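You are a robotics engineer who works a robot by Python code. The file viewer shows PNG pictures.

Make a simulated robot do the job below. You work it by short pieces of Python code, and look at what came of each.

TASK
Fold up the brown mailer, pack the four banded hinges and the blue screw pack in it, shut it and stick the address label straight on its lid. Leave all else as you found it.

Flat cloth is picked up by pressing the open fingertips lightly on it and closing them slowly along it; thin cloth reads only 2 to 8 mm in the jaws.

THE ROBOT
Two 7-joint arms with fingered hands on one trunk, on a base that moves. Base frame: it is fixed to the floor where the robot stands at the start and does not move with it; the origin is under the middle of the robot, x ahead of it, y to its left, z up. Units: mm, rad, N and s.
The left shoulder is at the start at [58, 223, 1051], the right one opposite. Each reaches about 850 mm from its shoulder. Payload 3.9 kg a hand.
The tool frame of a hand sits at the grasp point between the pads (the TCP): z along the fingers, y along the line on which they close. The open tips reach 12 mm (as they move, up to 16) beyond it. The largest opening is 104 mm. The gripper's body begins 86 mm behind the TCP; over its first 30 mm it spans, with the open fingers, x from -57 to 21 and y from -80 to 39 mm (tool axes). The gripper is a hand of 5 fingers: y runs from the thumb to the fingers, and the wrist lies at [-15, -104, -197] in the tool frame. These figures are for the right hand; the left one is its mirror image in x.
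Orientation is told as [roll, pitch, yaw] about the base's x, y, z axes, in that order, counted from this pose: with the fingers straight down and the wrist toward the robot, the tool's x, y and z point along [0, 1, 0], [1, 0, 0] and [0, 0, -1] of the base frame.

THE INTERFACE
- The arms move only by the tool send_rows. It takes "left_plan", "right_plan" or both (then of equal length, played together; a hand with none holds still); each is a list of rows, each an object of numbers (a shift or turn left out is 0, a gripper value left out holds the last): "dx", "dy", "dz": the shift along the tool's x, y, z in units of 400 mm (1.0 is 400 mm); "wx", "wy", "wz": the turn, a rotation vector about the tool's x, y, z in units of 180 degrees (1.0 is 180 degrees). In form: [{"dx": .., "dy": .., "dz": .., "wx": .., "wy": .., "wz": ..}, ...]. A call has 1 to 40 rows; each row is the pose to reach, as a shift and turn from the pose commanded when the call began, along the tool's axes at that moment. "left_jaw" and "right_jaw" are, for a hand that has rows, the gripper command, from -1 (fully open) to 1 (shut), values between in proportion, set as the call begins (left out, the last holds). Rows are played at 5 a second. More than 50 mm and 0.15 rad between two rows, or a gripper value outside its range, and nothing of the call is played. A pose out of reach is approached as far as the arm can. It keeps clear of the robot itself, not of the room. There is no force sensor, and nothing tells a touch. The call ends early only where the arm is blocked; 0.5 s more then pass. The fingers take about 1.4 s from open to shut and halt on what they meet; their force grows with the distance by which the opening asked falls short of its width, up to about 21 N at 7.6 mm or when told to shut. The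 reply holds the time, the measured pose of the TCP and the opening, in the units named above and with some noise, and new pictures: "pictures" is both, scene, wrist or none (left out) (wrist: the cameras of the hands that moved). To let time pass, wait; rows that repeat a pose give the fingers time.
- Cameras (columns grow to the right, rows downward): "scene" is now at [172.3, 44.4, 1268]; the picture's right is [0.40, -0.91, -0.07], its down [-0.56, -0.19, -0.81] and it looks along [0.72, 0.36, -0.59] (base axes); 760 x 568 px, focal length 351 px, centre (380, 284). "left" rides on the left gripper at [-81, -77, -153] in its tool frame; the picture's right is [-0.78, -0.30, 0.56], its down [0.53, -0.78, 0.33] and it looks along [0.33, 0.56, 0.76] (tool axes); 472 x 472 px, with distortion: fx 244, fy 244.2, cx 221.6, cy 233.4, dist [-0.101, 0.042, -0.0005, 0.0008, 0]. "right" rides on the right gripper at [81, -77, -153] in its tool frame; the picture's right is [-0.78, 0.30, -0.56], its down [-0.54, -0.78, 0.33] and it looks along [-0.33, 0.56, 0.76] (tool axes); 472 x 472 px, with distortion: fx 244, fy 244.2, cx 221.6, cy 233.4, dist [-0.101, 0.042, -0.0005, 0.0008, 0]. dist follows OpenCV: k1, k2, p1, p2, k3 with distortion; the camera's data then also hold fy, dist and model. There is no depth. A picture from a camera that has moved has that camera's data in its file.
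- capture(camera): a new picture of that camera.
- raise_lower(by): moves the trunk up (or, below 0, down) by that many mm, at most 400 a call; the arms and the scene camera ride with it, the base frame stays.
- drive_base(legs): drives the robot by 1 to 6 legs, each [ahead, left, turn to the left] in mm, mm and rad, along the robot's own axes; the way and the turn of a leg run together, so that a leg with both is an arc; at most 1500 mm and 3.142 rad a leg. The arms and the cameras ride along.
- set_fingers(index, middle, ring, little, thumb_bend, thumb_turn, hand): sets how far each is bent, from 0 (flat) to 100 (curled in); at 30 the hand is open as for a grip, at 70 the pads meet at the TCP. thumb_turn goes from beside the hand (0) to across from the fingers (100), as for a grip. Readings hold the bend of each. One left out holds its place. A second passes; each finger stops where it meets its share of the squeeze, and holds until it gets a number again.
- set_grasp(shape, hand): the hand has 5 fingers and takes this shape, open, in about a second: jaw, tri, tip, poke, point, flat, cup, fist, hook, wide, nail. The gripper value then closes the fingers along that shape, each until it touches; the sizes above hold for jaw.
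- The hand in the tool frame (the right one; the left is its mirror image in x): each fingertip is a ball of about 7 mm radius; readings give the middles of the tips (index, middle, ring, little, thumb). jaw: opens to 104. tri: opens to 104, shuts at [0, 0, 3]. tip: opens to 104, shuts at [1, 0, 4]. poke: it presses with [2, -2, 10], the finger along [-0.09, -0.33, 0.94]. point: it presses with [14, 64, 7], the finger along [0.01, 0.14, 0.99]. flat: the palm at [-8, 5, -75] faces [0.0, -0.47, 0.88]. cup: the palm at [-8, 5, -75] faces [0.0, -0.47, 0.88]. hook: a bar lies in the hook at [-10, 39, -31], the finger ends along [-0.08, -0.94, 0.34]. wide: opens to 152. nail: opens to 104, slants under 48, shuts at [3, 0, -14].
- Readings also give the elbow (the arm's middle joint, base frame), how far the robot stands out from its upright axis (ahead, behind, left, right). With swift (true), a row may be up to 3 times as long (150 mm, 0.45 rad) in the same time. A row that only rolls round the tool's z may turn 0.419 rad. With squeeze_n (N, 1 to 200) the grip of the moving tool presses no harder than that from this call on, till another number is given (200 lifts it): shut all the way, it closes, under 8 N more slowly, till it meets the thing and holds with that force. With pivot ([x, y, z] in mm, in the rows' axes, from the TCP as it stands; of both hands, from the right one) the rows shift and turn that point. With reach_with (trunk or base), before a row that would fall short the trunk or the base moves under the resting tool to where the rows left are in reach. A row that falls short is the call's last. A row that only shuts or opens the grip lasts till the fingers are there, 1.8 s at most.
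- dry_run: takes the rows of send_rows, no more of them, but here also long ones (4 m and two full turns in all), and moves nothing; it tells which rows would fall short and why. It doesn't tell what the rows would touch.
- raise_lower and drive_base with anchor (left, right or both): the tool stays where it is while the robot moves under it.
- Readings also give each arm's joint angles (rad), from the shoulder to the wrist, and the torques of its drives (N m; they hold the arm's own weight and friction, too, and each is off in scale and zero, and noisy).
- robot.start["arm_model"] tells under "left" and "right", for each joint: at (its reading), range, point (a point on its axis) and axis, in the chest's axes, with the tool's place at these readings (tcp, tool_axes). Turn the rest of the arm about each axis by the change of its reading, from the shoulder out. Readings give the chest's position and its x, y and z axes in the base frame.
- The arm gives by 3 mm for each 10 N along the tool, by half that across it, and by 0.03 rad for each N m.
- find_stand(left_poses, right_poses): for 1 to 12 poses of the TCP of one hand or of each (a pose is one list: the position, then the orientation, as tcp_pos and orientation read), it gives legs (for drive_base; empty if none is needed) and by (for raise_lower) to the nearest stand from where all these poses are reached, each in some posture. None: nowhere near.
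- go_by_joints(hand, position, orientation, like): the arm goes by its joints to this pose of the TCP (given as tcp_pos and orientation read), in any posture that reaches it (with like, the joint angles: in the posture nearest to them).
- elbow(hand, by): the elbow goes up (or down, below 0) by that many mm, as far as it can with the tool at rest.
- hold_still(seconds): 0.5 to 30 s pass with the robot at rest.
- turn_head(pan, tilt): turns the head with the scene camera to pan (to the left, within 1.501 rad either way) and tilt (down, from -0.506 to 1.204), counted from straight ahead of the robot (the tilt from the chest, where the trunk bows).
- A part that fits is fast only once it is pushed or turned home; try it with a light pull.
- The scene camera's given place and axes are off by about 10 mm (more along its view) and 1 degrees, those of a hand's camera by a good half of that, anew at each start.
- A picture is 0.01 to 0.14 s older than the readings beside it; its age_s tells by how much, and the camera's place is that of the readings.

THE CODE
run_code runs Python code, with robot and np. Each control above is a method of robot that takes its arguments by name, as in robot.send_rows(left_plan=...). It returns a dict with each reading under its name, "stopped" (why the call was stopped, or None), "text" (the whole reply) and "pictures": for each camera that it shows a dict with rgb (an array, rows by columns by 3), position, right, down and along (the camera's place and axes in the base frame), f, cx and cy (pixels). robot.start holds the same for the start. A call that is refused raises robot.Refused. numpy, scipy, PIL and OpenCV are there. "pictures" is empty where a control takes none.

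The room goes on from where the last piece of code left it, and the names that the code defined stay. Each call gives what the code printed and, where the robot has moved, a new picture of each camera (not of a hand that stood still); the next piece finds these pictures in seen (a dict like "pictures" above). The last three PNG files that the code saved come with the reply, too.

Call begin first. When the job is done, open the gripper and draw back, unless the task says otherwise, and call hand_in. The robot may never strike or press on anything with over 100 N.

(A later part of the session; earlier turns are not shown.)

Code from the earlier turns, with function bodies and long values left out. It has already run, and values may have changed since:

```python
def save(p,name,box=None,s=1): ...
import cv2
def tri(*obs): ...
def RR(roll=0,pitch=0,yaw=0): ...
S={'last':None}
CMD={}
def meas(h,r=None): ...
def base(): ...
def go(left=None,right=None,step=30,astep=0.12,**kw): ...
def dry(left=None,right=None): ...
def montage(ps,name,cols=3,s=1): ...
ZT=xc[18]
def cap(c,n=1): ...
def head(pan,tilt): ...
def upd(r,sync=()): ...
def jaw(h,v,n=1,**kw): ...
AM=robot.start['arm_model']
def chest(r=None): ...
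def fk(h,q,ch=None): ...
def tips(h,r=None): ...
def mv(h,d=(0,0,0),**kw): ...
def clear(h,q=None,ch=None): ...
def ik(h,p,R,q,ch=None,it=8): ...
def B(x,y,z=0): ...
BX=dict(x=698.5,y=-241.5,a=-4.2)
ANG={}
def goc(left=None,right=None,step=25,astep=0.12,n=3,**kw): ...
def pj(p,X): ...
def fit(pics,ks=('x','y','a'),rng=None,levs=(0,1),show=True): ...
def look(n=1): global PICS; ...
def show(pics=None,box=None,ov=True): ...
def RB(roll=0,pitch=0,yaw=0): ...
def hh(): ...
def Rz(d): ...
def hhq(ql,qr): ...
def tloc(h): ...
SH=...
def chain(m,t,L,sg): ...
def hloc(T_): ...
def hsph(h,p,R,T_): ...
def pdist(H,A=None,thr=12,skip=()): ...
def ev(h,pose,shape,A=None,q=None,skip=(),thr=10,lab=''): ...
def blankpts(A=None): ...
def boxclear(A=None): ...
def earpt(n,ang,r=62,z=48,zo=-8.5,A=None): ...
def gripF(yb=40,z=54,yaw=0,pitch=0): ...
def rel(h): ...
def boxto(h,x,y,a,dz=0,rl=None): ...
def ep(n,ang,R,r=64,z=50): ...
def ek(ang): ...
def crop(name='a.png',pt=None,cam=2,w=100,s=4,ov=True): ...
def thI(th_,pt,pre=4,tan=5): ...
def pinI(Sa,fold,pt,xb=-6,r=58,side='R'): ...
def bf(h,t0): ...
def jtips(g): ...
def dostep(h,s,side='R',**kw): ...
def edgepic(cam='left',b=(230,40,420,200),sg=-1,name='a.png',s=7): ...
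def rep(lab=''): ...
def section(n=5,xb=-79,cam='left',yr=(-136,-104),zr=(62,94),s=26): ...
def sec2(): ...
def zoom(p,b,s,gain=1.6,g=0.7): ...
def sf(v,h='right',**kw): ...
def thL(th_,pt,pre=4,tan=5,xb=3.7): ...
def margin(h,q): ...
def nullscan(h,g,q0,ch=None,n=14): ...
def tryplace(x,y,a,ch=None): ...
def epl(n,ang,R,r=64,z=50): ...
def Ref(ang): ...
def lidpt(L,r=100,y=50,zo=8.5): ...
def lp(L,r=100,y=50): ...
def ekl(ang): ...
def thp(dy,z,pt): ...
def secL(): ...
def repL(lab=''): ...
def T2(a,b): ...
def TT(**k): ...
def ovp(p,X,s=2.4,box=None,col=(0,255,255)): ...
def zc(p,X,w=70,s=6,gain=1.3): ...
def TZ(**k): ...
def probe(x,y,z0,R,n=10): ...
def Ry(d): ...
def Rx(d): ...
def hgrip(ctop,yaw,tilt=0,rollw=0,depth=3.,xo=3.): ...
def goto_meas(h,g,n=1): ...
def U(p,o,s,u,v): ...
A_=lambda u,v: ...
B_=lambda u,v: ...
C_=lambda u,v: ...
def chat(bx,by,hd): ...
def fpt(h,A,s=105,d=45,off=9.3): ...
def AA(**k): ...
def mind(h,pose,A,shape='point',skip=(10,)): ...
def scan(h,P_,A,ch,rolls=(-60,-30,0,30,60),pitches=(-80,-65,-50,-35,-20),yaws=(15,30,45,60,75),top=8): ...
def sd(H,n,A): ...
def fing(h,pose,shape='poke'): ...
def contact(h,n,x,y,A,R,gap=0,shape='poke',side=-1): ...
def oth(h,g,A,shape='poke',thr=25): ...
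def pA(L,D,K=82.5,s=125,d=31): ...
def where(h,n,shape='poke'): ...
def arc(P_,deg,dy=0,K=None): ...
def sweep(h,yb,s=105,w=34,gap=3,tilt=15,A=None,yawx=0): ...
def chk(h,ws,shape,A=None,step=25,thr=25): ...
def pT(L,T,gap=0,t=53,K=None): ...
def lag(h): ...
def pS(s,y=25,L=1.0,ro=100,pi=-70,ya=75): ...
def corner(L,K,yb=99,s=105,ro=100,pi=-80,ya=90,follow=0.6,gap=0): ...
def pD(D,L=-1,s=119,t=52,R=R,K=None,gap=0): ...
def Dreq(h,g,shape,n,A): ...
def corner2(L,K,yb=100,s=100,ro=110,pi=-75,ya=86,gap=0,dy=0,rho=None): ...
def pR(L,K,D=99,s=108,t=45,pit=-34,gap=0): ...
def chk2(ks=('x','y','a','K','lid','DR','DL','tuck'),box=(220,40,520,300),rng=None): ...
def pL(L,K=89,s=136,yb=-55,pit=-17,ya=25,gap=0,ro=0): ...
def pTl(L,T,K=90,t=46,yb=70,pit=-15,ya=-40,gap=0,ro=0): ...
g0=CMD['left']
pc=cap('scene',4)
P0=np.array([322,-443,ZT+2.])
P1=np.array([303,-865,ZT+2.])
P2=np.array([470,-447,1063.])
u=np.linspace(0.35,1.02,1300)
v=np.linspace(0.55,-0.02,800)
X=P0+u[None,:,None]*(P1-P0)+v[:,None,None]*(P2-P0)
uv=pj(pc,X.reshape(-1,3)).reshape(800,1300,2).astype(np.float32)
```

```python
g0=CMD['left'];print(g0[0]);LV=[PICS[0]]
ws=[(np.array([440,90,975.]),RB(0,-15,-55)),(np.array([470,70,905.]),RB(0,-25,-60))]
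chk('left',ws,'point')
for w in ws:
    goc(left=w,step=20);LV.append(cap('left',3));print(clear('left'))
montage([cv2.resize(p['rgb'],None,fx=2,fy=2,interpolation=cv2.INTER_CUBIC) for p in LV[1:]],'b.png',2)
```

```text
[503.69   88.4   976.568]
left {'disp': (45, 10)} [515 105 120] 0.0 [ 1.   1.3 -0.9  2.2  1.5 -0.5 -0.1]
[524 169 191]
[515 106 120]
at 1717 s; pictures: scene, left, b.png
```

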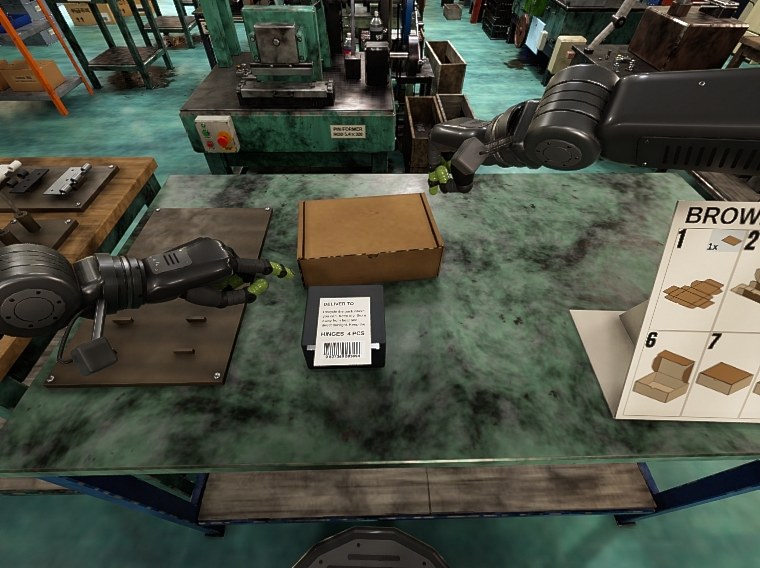

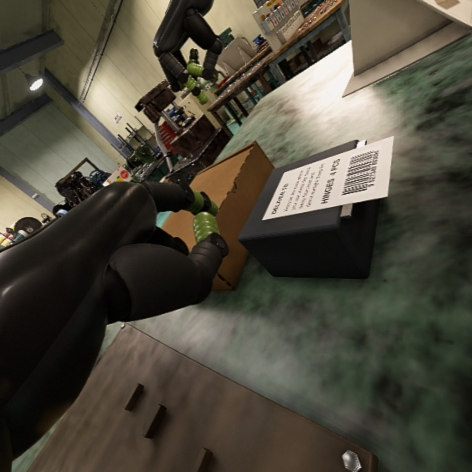

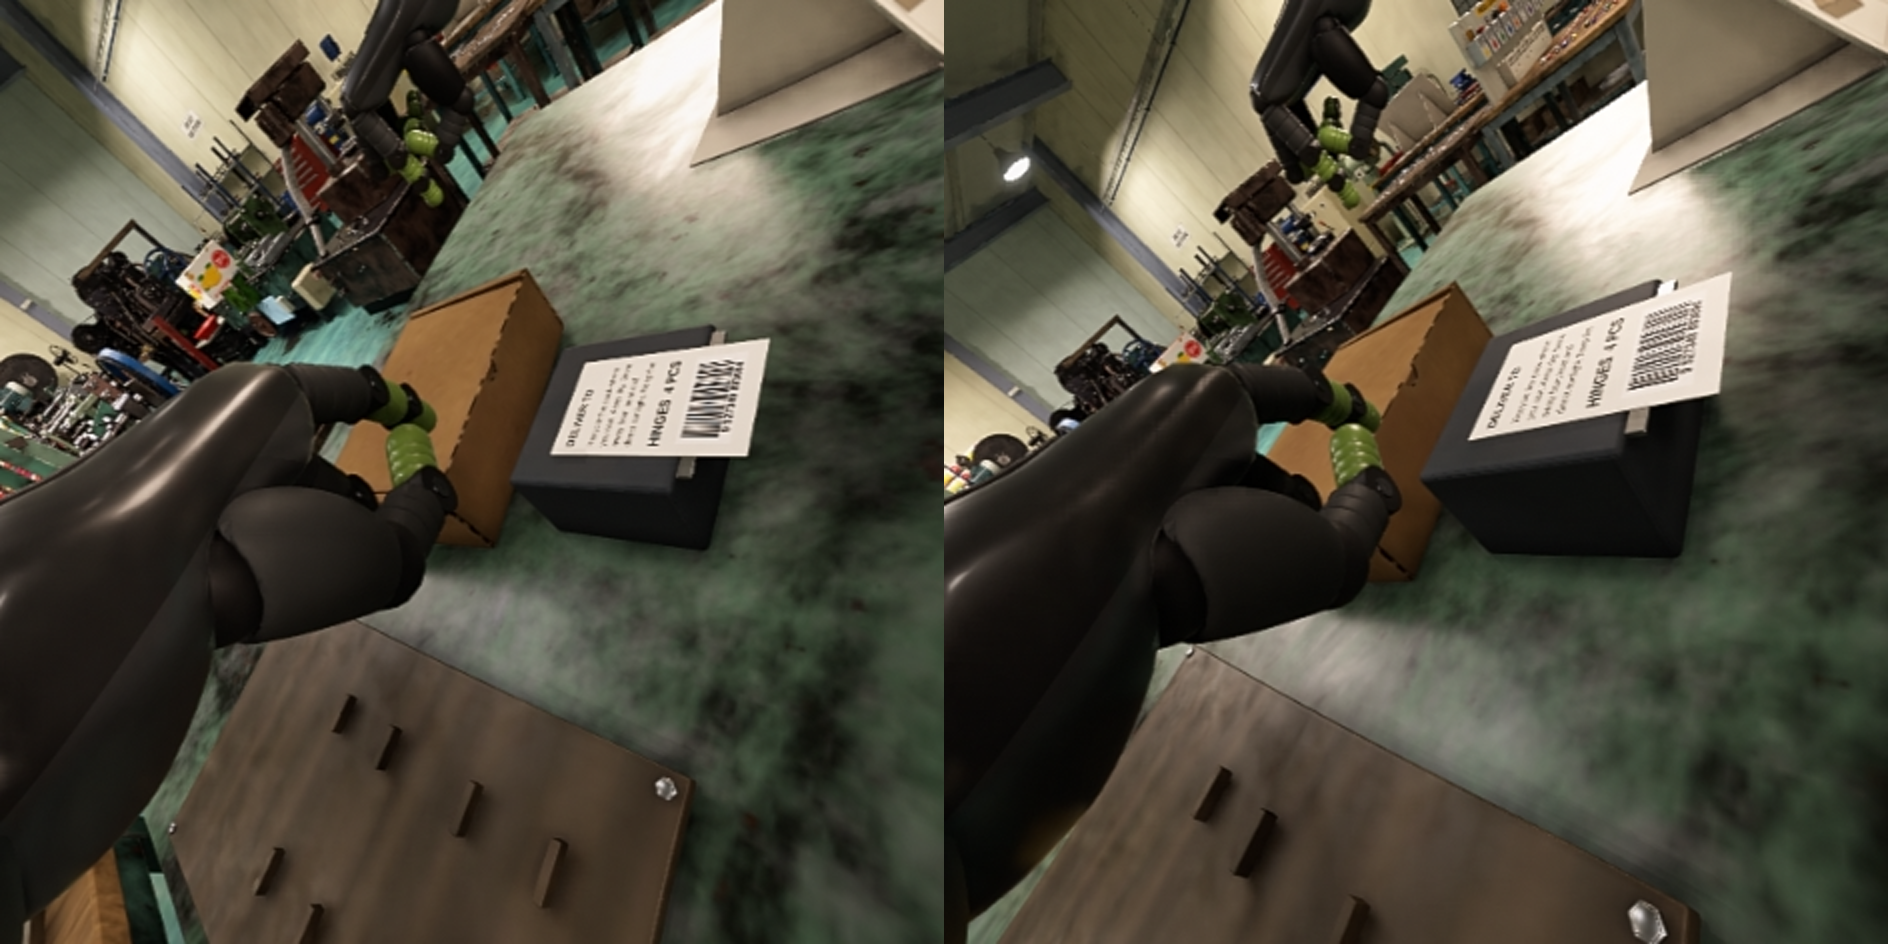

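```python
def quad(p,guess,w=4):
    # refine a bright quadrilateral by fitting its 4 edges
    im=cv2.cvtColor(p['rgb'],cv2.COLOR_RGB2HSV)[...,2].astype(np.float32);im=p['rgb'][...,2].astype(np.float32)
    G=np.array(guess,float);c=G.mean(0);Ls=[]
    for i in range(4):
        a,b=G[i],G[(i+1)%4];d=(b-a)/np.linalg.norm(b-a);n=np.array([-d[1],d[0]]);n*=np.sign(n@((a+b)/2-c));pts=[]
        for s in np.linspace(.08,.92,25):
            o=a+(b-a)*s;ts=np.arange(-w,w+.01,.2);xy=(o+ts[:,None]*n).astype(np.float32)
            v=cv2.remap(im,xy[None,:,0].copy(),xy[None,:,1].copy(),cv2.INTER_CUBIC)[0];gr=-np.gradient(cv2.GaussianBlur(v[None],(0,0),2)[0]);k=gr.argmax();pts.append(o+ts[k]*n)
        Ls.append(cv2.fitLine(np.array(pts,np.float32),cv2.DIST_HUBER,0,.01,.01).ravel())
    out=[]
    for i in range(4):
        l1,l2=Ls[i-1],Ls[i];t=np.linalg.solve(np.c_[l1[:2],-l2[:2]],l2[2:]-l1[2:]);out.append(l1[2:]+t[0]*l1[:2])
    return np.array(out)
# order: rear-left, rear-right, front-right, front-left
Q0=quad(LV[0],[(285+277/8,270+221/8),(285+682/8,270+213/8),(285+694/8,270+755/8),(285+226/8,270+769/8)],3)
Q1=quad(LV[1],np.array([(551,455),(584,363),(770,338),(747,457)])/2,3)
Q2=quad(LV[2],np.array([(1468-944,439),(1515-944,347),(1731-944,272),(1719-944,393)])/2,3)
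LC=[]
for i in range(4):
    X,r=tri((LV[0],*Q0[i]),(LV[1],*Q1[i]),(LV[2],*Q2[i]));LC.append(X);print(X.round(1),r,tri((LV[1],*Q1[i]),(LV[2],*Q2[i]))[0].round(1))
LC=np.array(LC);print([np.linalg.norm(LC[i]-LC[(i+1)%4]).round(1) for i in range(4)])
print('bar FL',tri(U(LV[0],(285,270),8,173,648),(LV[1],691/2,477/2),(LV[2],(1643-944)/2,434/2)))
print('bar rearL',tri(U(LV[0],(285,270),8,176,603),(LV[1],676/2,476/2),(LV[2],(1625-944)/2,432/2)))
print('disp rear L',tri(U(LV[0],(285,270),8,187,132),(LV[1],513/2,482/2),(LV[2],(1421-944)/2,477/2)))
```

```text
[492.5 -20.7 875.4] [0.4, 0.4, 0.7] [493.2 -21.4 874.5]
[493.  -96.6 875.5] [0.5, 0.3, 0.8] [493.1 -97.1 875. ]
[379.5 -97.5 874.7] [0.1, 0.6, 0.6] [379.3 -96.6 875.3]
[378.9 -21.2 875. ] [0.1, 0.7, 0.6] [378.8 -20.9 875.4]
[np.float64(76.0), np.float64(113.5), np.float64(76.3), np.float64(113.6)]
bar FL (array([403.285,  -9.293, 872.284]), [0.4, 0.6, 0.2])
bar rearL (array([410.024,  -9.143, 874.422]), [0.4, 0.6, 0.9])
disp rear L (array([516.149,  -0.266, 873.243]), [2.0, 1.4, 0.7])
at 1717 s; pictures: none, as the robot has not moved
```

```python
print(SH.keys(),SH['open'],SH['shut'])
print(hloc(SH['shut'])[40:50].round(1));print(hloc(SH['shut'])[0:10].round(1))
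print([ (k,v) for k,v in S['last'].items() if k not in('text','pictures') and 'left' not in k])
print([j['range'] for j in robot.start['arm_model']['right']['joints']] if 'joints' in robot.start['arm_model']['right'] else robot.start['arm_model']['right'])
```

```text
dict_keys(['point', 'poke', 'open', 'shut', 'scoop', 'palm']) [[  6.  59.   3.]
 [-11.  59.   4.]
 [-28.  60.   0.]
 [-43.  57. -19.]
 [  0. -60.   2.]] [[  6.   7.   4.]
 [-11.   7.   4.]
 [-27.   8.   0.]
 [-42.  10. -12.]
 [  0.  -8.   3.]]
[[  4.  -28.  -92.   18.    4. ]
 [  3.4 -25.5 -77.7  16.    4. ]
 [  2.8 -23.  -62.9  14.    4. ]
 [  2.2 -20.5 -48.6  12.    4. ]
 [  1.8 -18.4 -38.9  11.    4. ]
 [  1.4 -16.1 -28.9  10.    4. ]
 [  1.  -14.  -19.3   9.    4. ]
 [  0.7 -12.  -11.9   8.3   4. ]
 [  0.3 -10.   -4.3   7.7   4. ]
 [  0.   -8.    3.    7.   14. ]]
[[  8.   24.  -68.   11.    0. ]
 [  7.7  27.1 -54.8  10.3   0. ]
 [  7.4  30.4 -41.2   9.7   0. ]
 [  7.1  33.5 -28.    9.    0. ]
 [  6.9  30.  -20.8   8.7   0. ]
 [  6.7  26.5 -13.5   8.3   0. ]
 [  6.5  23.   -6.3   8.    0. ]
 [  6.3  17.7  -2.9   7.7   0. ]
 [  6.2  12.3   0.6   7.3   0. ]
 [  6.    7.    4.    7.   10. ]]
[('stopped', None), ('time', 1716.8), ('right_tcp_pos', [583.7, 269.3, 992.2]), ('right_orientation', [0.001, -0.295, 1.279]), ('right_width', 0.0), ('right_shape', 'poke'), ('right_bend', [71.0, 93.0, 95.0, 96.0, 100.0, 100.0]), ('right_fingertips', [[3.6, -1.5, 2.0], [-8.0, -3.9, -47.1], [-24.0, -7.3, -54.4], [-37.1, -7.8, -60.8], [6.1, -2.6, -41.9]]), ('right_joint angles', [2.243, 0.623, -2.15, 1.714, 1.384, -0.452, 0.747]), ('right_joint torques', [19.24, -2.05, 5.62, -2.37, -0.38, 0.75, 0.15]), ('right_elbow', [541.1, -178.7, 1225.0]), ('robot x, y, heading', [64.4, -58.3, 0.691]), ('stands out', [645.0, 411.0,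 610.0, 478.0]), ('chest position', [71.2, -49.0, 1092.6]), ('chest axes', [[0.765, 0.6328, -0.1199], [-0.6375, 0.7705, -0.0008], [0.0918, 0.077, 0.9928]]), ('head pan, tilt', [0.03, 0.721]), ('extra', [])]
{'at': [1.5146, 0.94824, -0.83479, 2.31954, 1.2034, -1.85912, 1.13656], 'range': [[-1.15192, 2.96706], [-0.40143, 2.56563], [-2.56563, 2.56563], [0.03491, 2.51327], [-2.86234, 2.86234], [-2.00713, 2.00713], [-3.00197, 3.00197]], 'point': [[39.1, -154.7, 0.3], [39.1, -224.2, 0.3], [96.3, -304.1, -3.0], [242.6, -481.7, 2.1], [266.7, -403.6, 57.7], [281.4, -224.9, 158.3], [321.3, -224.9, 120.6]], 'axis': [[0.0002, -1.0, -0.0011], [-0.0554, 0.0011, -0.9985], [0.5824, -0.8122, -0.0332], [-0.5034, -0.3924, 0.7698], [0.0711, 0.8691, 0.4895], [0.6229, -0.422, 0.6587], [0.7267, 0.0002, -0.687]], 'slides': [False, False, False, False, False, False, False], 'tcp': [417.3, -209.8, -18.7], 'tool_axes': [[0.0008, 1.0, 0.0012], [0.986, -0.001, 0.1669], [0.1669, 0.001, -0.986]]}
at 1717 s; pictures: none, as the robot has not moved
```

```python
LYAW=0.3;LLEN=113.5
def Tlab(far,yaw,th):
    # label frame: origin far-edge centre, x along label (front->far), tilted far end down by th
    return np.array(far,float),Rz(yaw)@Ry(th)
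def grip(psi,phi,u=11,v=-8):
    # hand relative to label: yaw psi, extra pitch phi ; pinch point u from front edge, v lateral
    Rr=RR(0,-90+phi,psi);return np.array([-LLEN+u,v,0])-Rr@np.array([0,0,3.3]),Rr
def handat(T,G): return T[0]+T[1]@G[0],T[1]@G[1]
Tp=Tlab((LC[0]+LC[1])/2,LYAW,0);print(Tp[0],Tp[1].round(2),(Ry(20)@[1,0,0]).round(2))
ZL=ZT+79.5
def Tplace(th,h=0,dx=0): return Tlab(B(LLEN/2+dx,0,0)*[1,1,0]+[0,0,ZL+h],BX['a'],th)
ANG.update(K=90,lid=90,tuck=90,DL=90,DR=90)
print(base(),chest()[0])
seeds=[[0.5,0.5,-0.5,2,0,0,0],[1.0,1.0,-1,2.0,0,-0.5,0],[0,0.3,0,2,0,0.5,0],[0.5,1.2,-1,2,1,0.5,0]]
for bx in (8,-80,-160):
  ch=chat(bx,-87,-0.055)
  for psi in (10,25,35):
    for lab,g in (('pick',handat(Tp,grip(psi,12))),('place',handat(Tplace(22),grip(psi,0)))):
        best=[]
        for s in seeds:
            q,e=ik('right',*g,s,ch,it=80)
            if e<0.005: best.append((np.round(q,1).tolist(),clear('right',q,ch).tolist(),fk('right',q,ch)[2][3].round().tolist()))
        print(bx,psi,lab,g[0].round(),pdist(hsph('right',*g,SH['shut']),ANG,15),best[:2])
```

```text
[492.754 -58.648 875.435] [[ 1.   -0.01  0.  ]
 [ 0.01  1.    0.  ]
 [ 0.    0.    1.  ]] [ 0.94  0.   -0.34]
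(array([  7.727, -86.525]), -0.05500000000000005) [  19.033  -84.31  1092.6  ]
8 10 pick [387. -68. 876.] {'disp': (-2, 12), 'table': (-33, 6)} [([-0.5, -0.3, -0.5, 2.1, -0.3, 0.4, -0.2], [294, 28, 14], [-111.0, -211.0, 818.0]), ([-0.1, 0.2, -0.9, 2.1, -2.1, -0.7, 1.8], [267, 29, 14], [-19.0, -347.0, 769.0])]
8 10 place [ 630. -106.  918.] {'disp': (7, 7)} [([0.4, -0.2, -0.3, 1.7, -0.1, -0.2, 0.0], [180, -2, -22], [145.0, -243.0, 783.0]), ([0.4, -0.1, -0.4, 1.7, -0.7, -0.2, 0.7], [149, -2, -28], [159.0, -284.0, 781.0])]
8 25 pick [387. -69. 876.] {'disp': (-4, 11), 'table': (-33, 6)} [([-0.3, 0.1, -0.6, 2.1, -0.1, 0.3, -0.1], [244, 17, 1], [-68.0, -311.0, 781.0]), ([-0.4, -0.2, -0.4, 2.1, -1.0, 0.4, 0.7], [244, 17, 1], [-98.0, -231.0, 804.0])]
8 25 place [ 631. -106.  917.] {'disp': (9, 7)} [([0.5, 0.1, -0.5, 1.7, 0.2, -0.1, 0.2], [85, 1, -44], [182.0, -346.0, 792.0]), ([0.5, 0.1, -0.5, 1.7, -0.2, -0.1, 0.6], [77, 1, -46], [185.0, -355.0, 795.0])]
8 35 pick [388. -69. 876.] {'disp': (-5, 11), 'table': (-33, 6)} [([-0.1, 0.2, -0.6, 2.1, 0.0, 0.2, 0.0], [205, 9, -9], [-26.0, -376.0, 775.0]), ([-0.2, 0.1, -0.5, 2.1, -0.7, 0.3, 0.7], [207, 9, -9], [-51.0, -333.0, 776.0])]
8 35 place [ 631. -107.  917.] {'disp': (22, 7)} [([0.6, 0.3, -0.7, 1.6, 0.4, 0.1, 0.4], [29, 11, -33], [210.0, -406.0, 821.0]), ([0.6, 0.3, -0.6, 1.6, 0.1, 0.1, 0.6], [32, 11, -34], [208.0, -402.0, 818.0])]
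-80 10 pick [387. -68. 876.] {'disp': (-2, 12), 'table': (-33, 6)} [([-0.2, -0.3, -0.4, 1.9, -0.2, 0.3, -0.2], [295, 28, 14], [-113.0, -199.0, 788.0]), ([-0.2, -0.4, -0.4, 1.9, -0.6, 0.3, 0.1], [294, 29, 14], [-120.0, -172.0, 802.0])]
-80 10 place [ 630. -106.  918.] {'disp': (7, 7)} [([0.6, -0.2, -0.2, 1.3, -0.0, -0.0, 0.0], [182, -2, -2], [134.0, -247.0, 819.0]), ([0.6, -0.2, -0.3, 1.3, -0.6, -0.1, 0.6], [175, -2, -4], [136.0, -255.0, 819.0])]
-80 25 pick [387. -69. 876.] {'disp': (-4, 11), 'table': (-33, 6)} [([-0.0, 0.0, -0.5, 1.9, -0.0, 0.2, -0.0], [244, 17, 1], [-69.0, -303.0, 761.0]), ([-0.1, -0.1, -0.4, 1.9, -0.8, 0.3, 0.7], [244, 17, 1], [-87.0, -259.0, 767.0])]
-80 25 place [ 631. -106.  917.] {'disp': (9, 7)} [([0.8, 0.1, -0.6, 1.3, 0.3, 0.1, 0.3], [93, 1, -13], [169.0, -345.0, 839.0]), ([0.8, 0.1, -0.5, 1.3, -0.0, 0.1, 0.6], [97, 1, -13], [167.0, -340.0, 837.0])]
-80 35 pick [388. -69. 876.] {'disp': (-5, 11), 'table': (-33, 6)} [([0.1, 0.2, -0.6, 1.9, 0.1, 0.2, 0.1], [205, 9, -9], [-29.0, -370.0, 766.0]), ([0.1, 0.1, -0.5, 1.9, -0.5, 0.2, 0.6], [207, 9, -9], [-44.0, -342.0, 762.0])]
-80 35 place [ 631. -107.  917.] {'disp': (22, 7)} [([0.9, 0.2, -0.8, 1.1, 0.4, 0.3, 0.5], [52, 11, 7], [195.0, -390.0, 876.0]), ([0.9, 0.2, -0.8, 1.1, 0.3, 0.3, 0.6], [54, 11, 4], [193.0, -386.0, 872.0])]
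-160 10 pick [387. -68. 876.] {'disp': (-2, 12), 'table': (-33, 6)} [([0.1, -0.3, -0.3, 1.7, -0.2, 0.3, -0.2], [294, 28, 14], [-113.0, -195.0, 781.0]), ([0.1, -0.3, -0.4, 1.7, -0.1, 0.3, -0.2], [295, 28, 14], [-112.0, -199.0, 780.0])]
-160 10 place [ 630. -106.  918.] {'disp': (7, 7)} [([0.9, -0.2, -0.2, 0.8, 0.0, 0.2, 0.0], [190, -2, 31], [126.0, -250.0, 882.0]), ([0.9, -0.3, -0.1, 0.8, -0.5, 0.2, 0.4], [204, -2, 31], [122.0, -233.0, 883.0])]
-160 25 pick [387. -69. 876.] {'disp': (-4, 11), 'table': (-33, 6)} [([0.2, -0.0, -0.5, 1.7, 0.0, 0.2, 0.0], [244, 17, 1], [-71.0, -300.0, 764.0]), ([0.2, -0.1, -0.4, 1.7, -0.6, 0.2, 0.6], [244, 17, 1], [-85.0, -265.0, 765.0])]
-160 25 place [ 631. -106.  917.] {'disp': (9, 7)} [([1.1, 0.0, -0.7, 0.7, 0.3, 0.3, 0.4], [124, 1, 34], [157.0, -320.0, 915.0]), ([1.1, -0.0, -0.6, 0.7, 0.2, 0.3, 0.5], [128, 1, 34], [154.0, -314.0, 911.0])]
-160 35 pick [388. -69. 876.] {'disp': (-5, 11), 'table': (-33, 6)} [([0.4, 0.2, -0.6, 1.7, 0.1, 0.2, 0.2], [206, 9, -9], [-34.0, -364.0, 777.0]), ([0.3, 0.1, -0.5, 1.7, -0.3, 0.3, 0.6], [207, 9, -9], [-47.0, -340.0, 770.0])]
-160 35 place [ 631. -107.  917.] {'disp': (22, 7)} [([1.2, 0.0, -1.0, 0.4, 0.4, 0.6, 0.8], [114, 11, 28], [178.0, -317.0, 955.0]), ([1.3, 0.0, -1.1, 0.4, 0.5, 0.6, 0.8], [113, 11, 28], [179.0, -318.0, 957.0])]
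at 1717 s; pictures: none, as the robot has not moved
```

```python
def grip(psi,phi,u=11,v=0,ro=180):
    Rr=RR(0,-90+phi,psi)@Rz(ro);return np.array([-LLEN+u,v,0])-Rr@np.array([0,0,3.3]),Rr
rng_=np.random.default_rng(0)
def sols(h,g,ch,n=40):
    rg=np.array(AM[h]['range']);out=[]
    for i in range(n):
        s=rng_.uniform(rg[:,0]*.8,rg[:,1]*.8);s[:4]=np.array([1.2,0.7,-1.2,1.8])+rng_.normal(0,.5,4)
        q,e=ik(h,*g,np.clip(s,rg[:,0],rg[:,1]),ch,it=60)
        if e<0.004: out.append((min(clear(h,q,ch).min(),80)+60*min(0.4,np.minimum(q-rg[:,0],rg[:,1]-q).min()),q))
    out.sort(key=lambda a:-a[0]);return [a[1] for a in out]
for h,psis in (('right',(0,15)),('left',(0,-15))):
 for bx in (8,-80):
  ch=chat(bx,-87,-0.055)
  for psi in psis:
    for lab,g in (('pick',handat(Tp,grip(psi,0))),('place',handat(Tplace(22),grip(psi,0)))):
        ss=sols(h,g,ch,14)
        print(h,bx,psi,lab,g[0].round(),pdist(hsph(h,*g,SH['shut']),ANG,15))
        for q in ss[:3]: print('     ',np.round(q,1),clear(h,q,ch),fk(h,q,ch)[2][3].round())
```

```text
right 8 0 pick [387. -59. 875.] {'disp': (-2, 14)}
      [ 0.1 -0.2 -1.1  2.2  2.3  1.7  0.6] [282  34  35] [  52. -219.  773.]
      [ 0.1 -0.3 -1.1  2.2  2.3  1.6  0.5] [293  34  35] [  40. -211.  776.]
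      [ 1.7 -0.1 -2.   2.2  0.7 -1.9 -0.8] [151  35  35] [ 370. -262. 1091.]
right 8 0 place [629. -97. 918.] {'F': (7, 1), 'lid': (7, 1), 'tuck': (7, 1)}
      [ 1.8  0.2 -1.7  1.5  1.1 -1.3 -1.9] [ 75  31 108] [ 367. -374. 1113.]
      [ 1.8  0.2 -1.7  1.5 -1.9  1.2  1.3] [ 84  31 109] [ 366. -372. 1128.]
      [ 2.1  0.1 -2.1  1.5 -1.7  1.   1.3] [143  31 109] [ 353. -346. 1198.]
right 8 15 pick [387. -60. 875.] {'disp': (-2, 4)}
      [ 2.  -0.2 -2.2  2.4  0.6 -1.5 -0.7] [187  36  35] [ 358. -259. 1176.]
      [ 1.7  0.  -2.   2.4  0.5 -1.7 -1. ] [106  36  35] [ 374. -313. 1092.]
      [ 1.8 -0.  -2.1  2.4 -2.6  1.7  2.2] [124  36  35] [ 373. -300. 1117.]
right 8 15 place [630. -98. 918.] {'F': (7, 1), 'lid': (8, 1), 'tuck': (8, 1)}
      [ 1.6  0.3 -1.5  1.6  1.2 -1.2 -2.2] [ 46  32 109] [ 356. -418. 1075.]
      [ 1.5  0.3 -1.4  1.6 -2.1  1.3  0.9] [ 36  31 109] [ 354. -414. 1044.]
      [ 1.4  0.3 -1.2  1.6  0.9 -1.4 -2.4] [ 28  32 109] [ 349. -400. 1000.]
right -80 0 pick [387. -59. 875.] {'disp': (-2, 14)}
      [ 1.8 -0.1 -2.   2.  -2.5  1.6  2.2] [187  35  35] [ 283. -294. 1126.]
      [ 1.8 -0.1 -2.1  2.   0.7 -1.6 -0.9] [188  35  35] [ 283. -293. 1127.]
      [ 1.3  0.1 -1.6  2.   0.2 -1.9 -1.5] [110  35  35] [ 256. -340.  953.]
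right -80 0 place [629. -97. 918.] {'F': (7, 1), 'lid': (7, 1), 'tuck': (7, 1)}
      [ 1.7  0.  -1.7  1.  -1.9  1.2  0.9] [153  31 109] [ 285. -324. 1102.]
      [ 1.9  0.  -1.9  1.  -1.7  1.   1. ] [169  31 109] [ 283. -317. 1135.]
      [ 1.8  0.  -1.7  1.  -1.9  1.1  0.9] [156  31 108] [ 285. -323. 1110.]
right -80 15 pick [387. -60. 875.] {'disp': (-2, 4)}
      [ 1.6  0.2 -1.9  2.2  0.4 -1.5 -1.4] [113  36  35] [ 275. -382. 1043.]
      [ 1.6  0.2 -1.9  2.2  0.4 -1.5 -1.3] [120  36  35] [ 278. -377. 1060.]
      [ 1.1  0.3 -1.5  2.2  0.1 -1.6 -1.8] [92 36 35] [ 222. -391.  912.]
right -80 15 place [630. -98. 918.] {'F': (7, 1), 'lid': (8, 1), 'tuck': (8, 1)}
      [ 1.8  0.2 -1.7  1.1  1.5 -1.  -2.5] [126  32 109] [ 281. -364. 1112.]
      [ 1.8  0.2 -1.7  1.1  1.5 -1.  -2.5] [124  31 109] [ 281. -364. 1107.]
      [ 1.6  0.2 -1.4  1.1  1.2 -1.1 -2.6] [113  31 109] [ 281. -364. 1067.]
left 8 0 pick [387. -59. 875.] {'disp': (-2, 14)}
      [ 1.8  0.  -2.1  2.4 -2.4  1.9  2.5] [328  34  35] [ 395.  101. 1117.]
      [ 1.7  0.  -2.1  2.4  0.7 -2.  -0.7] [328  34  35] [ 398.  113. 1094.]
      [ 1.7  0.1 -2.   2.4 -2.5  2.   2.4] [328  35  35] [ 398.  127. 1069.]
left 8 0 place [629. -97. 918.] {'F': (7, 1), 'lid': (7, 1), 'tuck': (7, 1)}
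      [ 1.8  0.2 -1.7  1.5  1.1 -1.4 -1.7] [270  32 109] [ 397.  162. 1110.]
      [ 1.7  0.2 -1.6  1.5  1.  -1.5 -1.7] [270  32 109] [ 397.  163. 1085.]
      [ 1.9  0.2 -1.9  1.5  1.3 -1.3 -1.6] [270  32 109] [ 391.  154. 1154.]
left 8 -15 pick [387. -58. 875.] {'disp': (-2, 4)}
left 8 -15 place [629. -96. 918.] {'F': (7, 1), 'lid': (8, 1), 'tuck': (8, 1)}
      [ 1.8  0.3 -1.7  1.6  1.2 -1.2 -1.8] [316  31 109] [ 387.  211. 1124.]
      [ 1.7  0.4 -1.6  1.6 -2.1  1.3  1.3] [316  31 109] [ 389.  214. 1090.]
      [ 1.9  0.3 -1.8  1.6  1.2 -1.1 -1.8] [316  31 109] [ 385.  206. 1147.]
left -80 0 pick [387. -59. 875.] {'disp': (-2, 14)}
      [ 1.8  0.2 -2.1  2.2  0.6 -1.7 -0.9] [328  34  35] [ 308.  169. 1115.]
      [ 1.7  0.3 -2.   2.2  0.5 -1.7 -1. ] [328  35  35] [ 306.  187. 1077.]
      [ 2.1  0.  -2.3  2.2  0.7 -1.4 -0.6] [328  34  35] [ 290.  108. 1200.]
left -80 0 place [629. -97. 918.] {'F': (7, 1), 'lid': (7, 1), 'tuck': (7, 1)}
      [ 1.5  0.  -1.2  1.  -2.4  1.5  1. ] [271  32 109] [ 304.  107. 1028.]
      [ 1.7  0.1 -1.7  1.  -2.   1.3  1.2] [271  32 109] [ 310.  119. 1102.]
      [ 1.5  0.  -1.2  1.   0.7 -1.5 -2.1] [270  32 109] [ 305.  109. 1034.]
left -80 -15 pick [387. -58. 875.] {'disp': (-2, 4)}
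      [ 1.4  0.5 -1.7  2.3  0.2 -1.6 -1.5] [352  36  35] [265. 271. 992.]
      [ 1.4  0.5 -1.8  2.3  0.3 -1.6 -1.5] [352  36  35] [ 271.  269. 1007.]
      [ 1.5  0.5 -1.9  2.3  0.3 -1.6 -1.4] [352  36  35] [ 281.  261. 1040.]
left -80 -15 place [629. -96. 918.] {'F': (7, 1), 'lid': (8, 1), 'tuck': (8, 1)}
      [ 1.4  0.1 -1.   1.2 -2.4  1.4  0.8] [316  31 109] [ 298.  149. 1000.]
      [ 1.4  0.2 -1.1  1.2 -2.3  1.4  0.8] [316  31 109] [ 302.  158. 1019.]
      [ 1.3  0.1 -0.8  1.2  0.6 -1.5 -2.5] [316  31 109] [287. 123. 968.]
at 1717 s; pictures: none, as the robot has not moved
```

```python
mv('left',(20,35,35),step=20);mv('right',(0,0,50),step=20)
r=upd(robot.drive_base(legs=[[-60,0,0]]),('left','right'));print(base(),clear('right'),clear('left'))
gp=handat(Tp,grip(0,0,u=10));print(gp[0])
g0=CMD['right'];Rm=RR(0,-70,10)@Rz(90)
ws=[(np.array([520,-160,1030.]),RR(0,-50,15)@Rz(45)),(np.array([480,-130,1020.]),Rm),(np.array([450,-100,1000.]),RR(0,-80,5)@Rz(135)),(np.array([420,-70,985.]),gp[1])]
q=None
for w in ws: q=ev('right',w,'poke',ANG,q=q,thr=40)
chk('right',ws,'poke');print(hhq(S['last']['left_joint angles'],q))
```

```text
(array([-47.42, -82.4 ]), -0.05800000000000005) [155 222 282] [552 158 148]
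[385.956 -59.207 875.435]
 right [ 520. -160. 1030.] e0.000 [ 1.9  0.4 -1.8  2.1  0.3 -1.7  2.4] [149 153 231] {}
 right [ 480. -130. 1020.] e0.322 [ 1.6  0.2 -1.5  2.   0.2 -2.   3. ] [103 106 189] {}
 right [ 450. -100. 1000.] e0.003 [ 0.7 -0.4 -0.8  1.9 -0.9 -2.   2.8] [256  79  67] {}
 right [420. -70. 985.] e0.482 [ 0.3 -0.4 -0.7  2.1 -0.8 -1.7  3. ] [284  22  94] {}
right {} [99 22 47] 0.482 [ 0.3 -0.4 -0.7  2.1 -0.8 -1.7  3. ]
174
at 1721 s; pictures: scene, right, left
```

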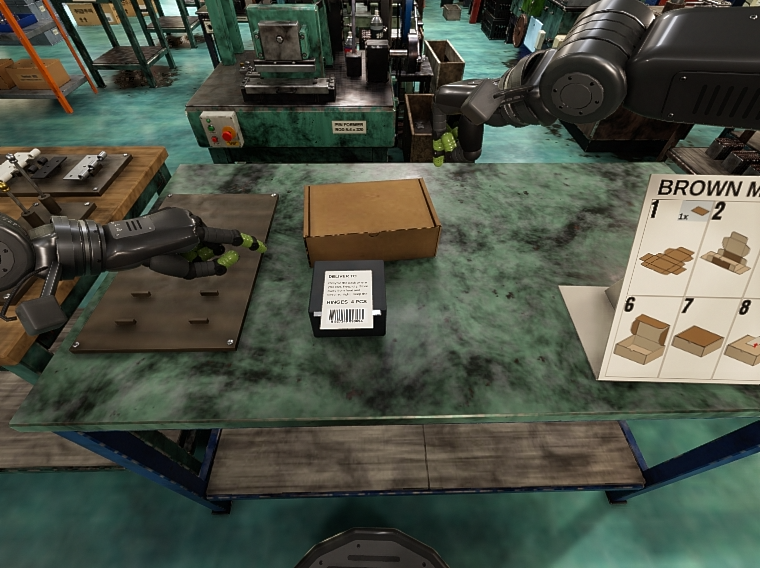

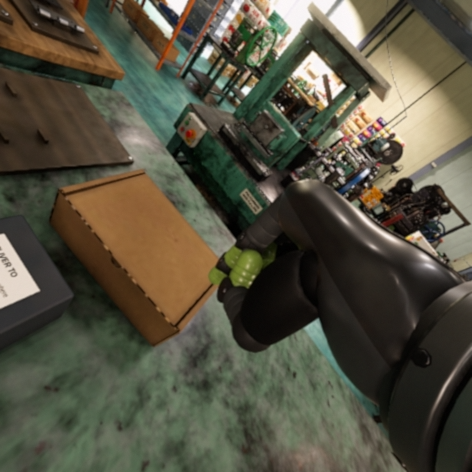

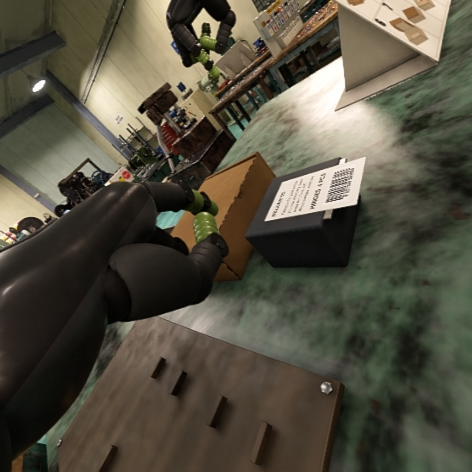

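```python
ws=[(np.array([560,-170,1040.]),RR(0,-35,20)@Rz(-45)),(np.array([540,-150,1030.]),RR(0,-55,15)@Rz(-95)),(np.array([510,-110,1010.]),RR(0,-70,8)@Rz(-140)),(np.array([470,-75,985.]),RR(0,-80,0)@Rz(-179))]
q=None
for w in ws: q=ev('right',w,'poke',ANG,q=q,thr=40);print(hhq(S['last']['left_joint angles'],q))
chk('right',ws,'poke');dry(right=ws);
```

```text
right [ 560. -170. 1040.] e0.000 [ 2.1  0.7 -1.9  1.7  1.9 -0.3 -0.5] [115 205 274] {}
287
 right [ 540. -150. 1030.] e0.000 [ 1.9  0.7 -1.7  1.7  1.9 -0.6 -1.4] [115 174 230] {}
242
 right [ 510. -110. 1010.] e0.000 [ 2.2  0.5 -1.9  1.9  1.4 -0.7 -1.3] [176 126 209] {}
173
 right [470. -75. 985.] e0.000 [ 2.3  0.1 -2.1  1.9  1.2 -1.1 -1.2] [262  76 159] {}
125
right {} [113  76 159] 0.001 [ 2.3  0.1 -2.   1.9  1.2 -1.1 -1.2]
every row is in reach
right fingertips at the last pose, as now bent (base frame): [[399.0, 263.0, 986.0], [356.0, 239.0, 997.0], [340.0, 246.0, 1001.0], [328.0, 251.0, 1004.0], [370.0, 232.0, 994.0]]
at 1721 s; pictures: scene
```

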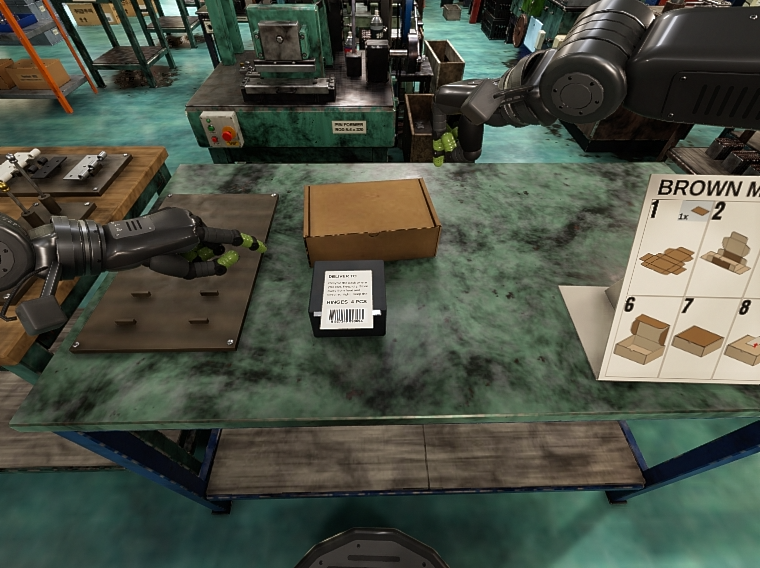

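```python
goc(right=ws,step=20,astep=0.12)
go(right=(np.array([450,-65,990.]),gp[1]),step=15)
print(clear('right'),np.round(S['last']['right_joint angles'],2))
upd(robot.set_grasp(shape='tri',hand='right'),());print(S['last']['right_fingertips'],S['last']['right_bend'])
for v in (0.5,0.75,1):
    jaw('right',v,4);print(v,S['last']['right_width'],S['last']['right_fingertips'],S['last']['right_bend'])
look(2);montage([zoom(PICS[0],(250,100,520,370),3,1.4),cv2.resize(PICS[1]['rgb'],None,fx=1.7,fy=1.7)],'a.png',2)
```

```text
[258  66 148] [ 2.26  0.   -2.04  2.03  1.   -1.3  -0.99]
[[7.7, 52.6, 5.2], [-8.7, 53.0, 4.3], [-24.0, -7.3, -54.4], [-36.1, -7.9, -61.5], [0.7, -56.2, 1.9]] [34.0, 35.0, 95.0, 96.0, 35.0, 98.0]
0.5 25.1 [[8.6, 19.7, 4.5], [-8.6, 20.2, 4.2], [-24.0, -7.3, -54.4], [-36.9, -7.7, -62.0], [-0.3, -20.2, 2.4]] [60.0, 60.0, 95.0, 96.0, 61.0, 100.0]
0.75 12.5 [[8.3, 12.9, 3.4], [-9.1, 14.3, 3.5], [-24.0, -7.3, -54.4], [-36.9, -7.7, -62.0], [-0.2, -13.4, 2.9]] [65.0, 65.0, 95.0, 96.0, 65.0, 100.0]
1 0.0 [[5.5, 4.2, 4.8], [-10.7, 0.1, 1.9], [-25.2, -6.8, -62.5], [-36.7, -7.4, -68.2], [-1.4, 1.0, 0.5]] [69.0, 72.0, 100.0, 100.0, 70.0, 100.0]
at 1738 s; pictures: scene, right, a.png
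```

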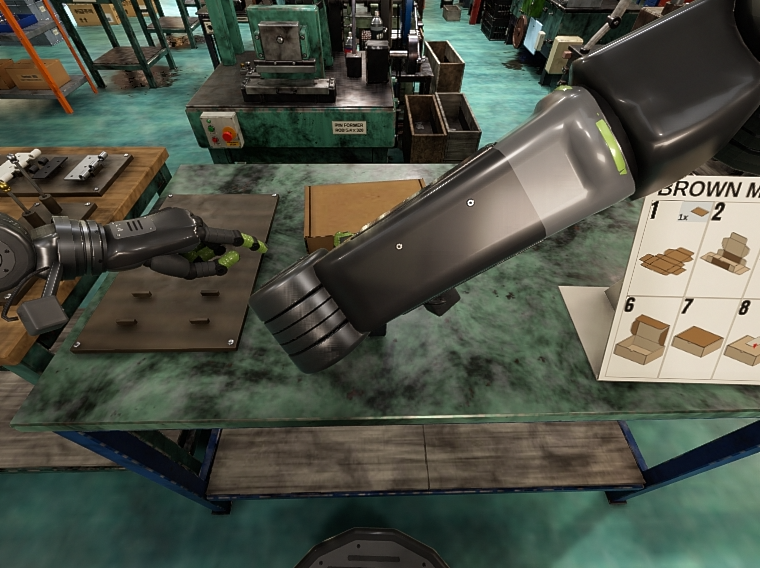

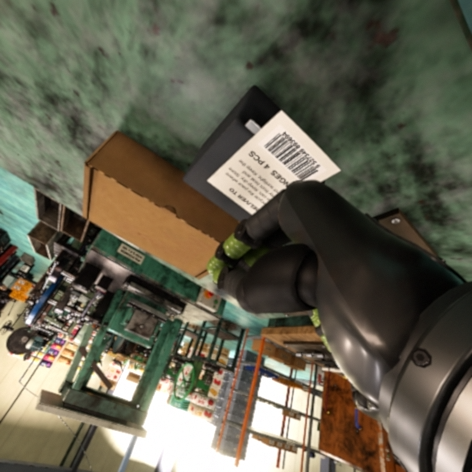

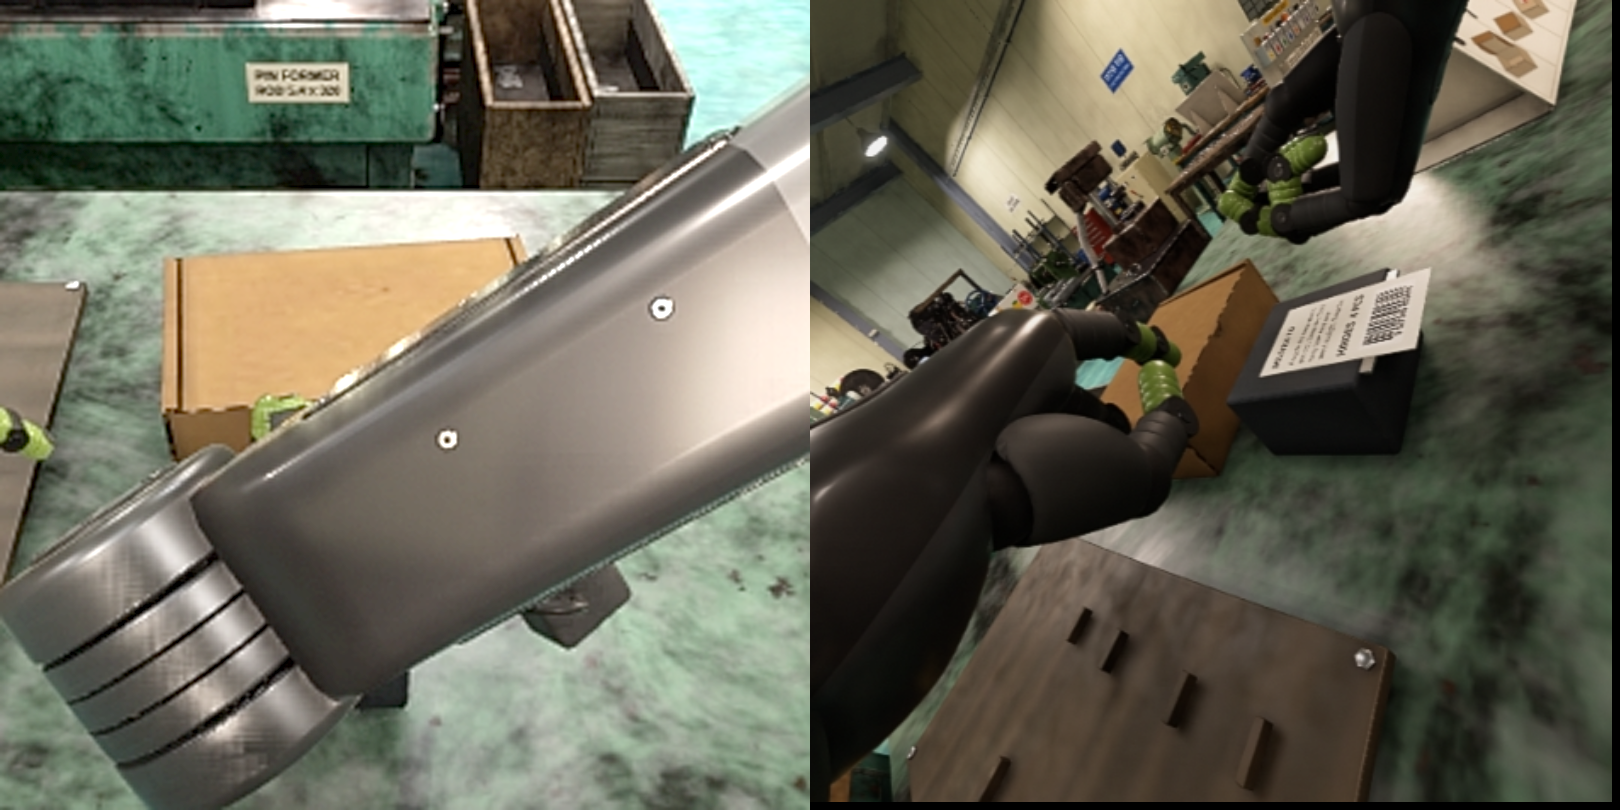

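```python
jaw('right',0.5,5);print(S['last']['right_fingertips']);SH['tri5']=np.array(S['last']['right_fingertips'])
SH['tri']=np.array([[8.3,7.3,3.4],[-9.1,7.5,3.5],[-24,-7.3,-54.4],[-36.9,-7.7,-62],[-.2,-7.5,2.9]])
ws=[(gp[0]+[-32,0,85],gp[1]),(gp[0]+[-32,0,0],gp[1])]
chk('right',ws,'tri5');dry(right=ws)
goc(right=ws,step=15);goto_meas('right',ws[-1]);print(clear('right'),np.round(S['last']['right_joint angles'],2),meas('right')[0].round(1))
go(left=(np.array([430,95,915.]),RB(0,-25,-62)),step=15);print(hh())
look(3);ex_=np.r_[LC,tips('right')[[0,1,4]]]
montage([ovp(PICS[1],ex_,2),ovp(PICS[2],ex_,2)],'b.png',2)
```

```text
[[9.2, 19.6, 4.0], [-8.9, 19.6, 4.4], [-24.6, -8.3, -54.8], [-36.0, -7.6, -62.0], [0.4, -21.4, 2.6]]
right {'disp': (14, 11), 'table': (24, 1)} [263  65  36] 0.0 [ 2.1 -0.3 -2.2  2.2  0.9 -1.5 -0.6]
every row is in reach
right fingertips at the last pose, as now bent (base frame): [[309.0, 192.0, 855.0], [296.0, 206.0, 855.0], [242.0, 177.0, 883.0], [230.0, 180.0, 883.0], [302.0, 198.0, 896.0]]
[143  69  37] [ 1.61 -0.02 -1.93  2.17  0.54 -1.88 -0.98] [353.  -59.5 875.2]
159
at 1748 s; pictures: scene, right, left, b.png
```

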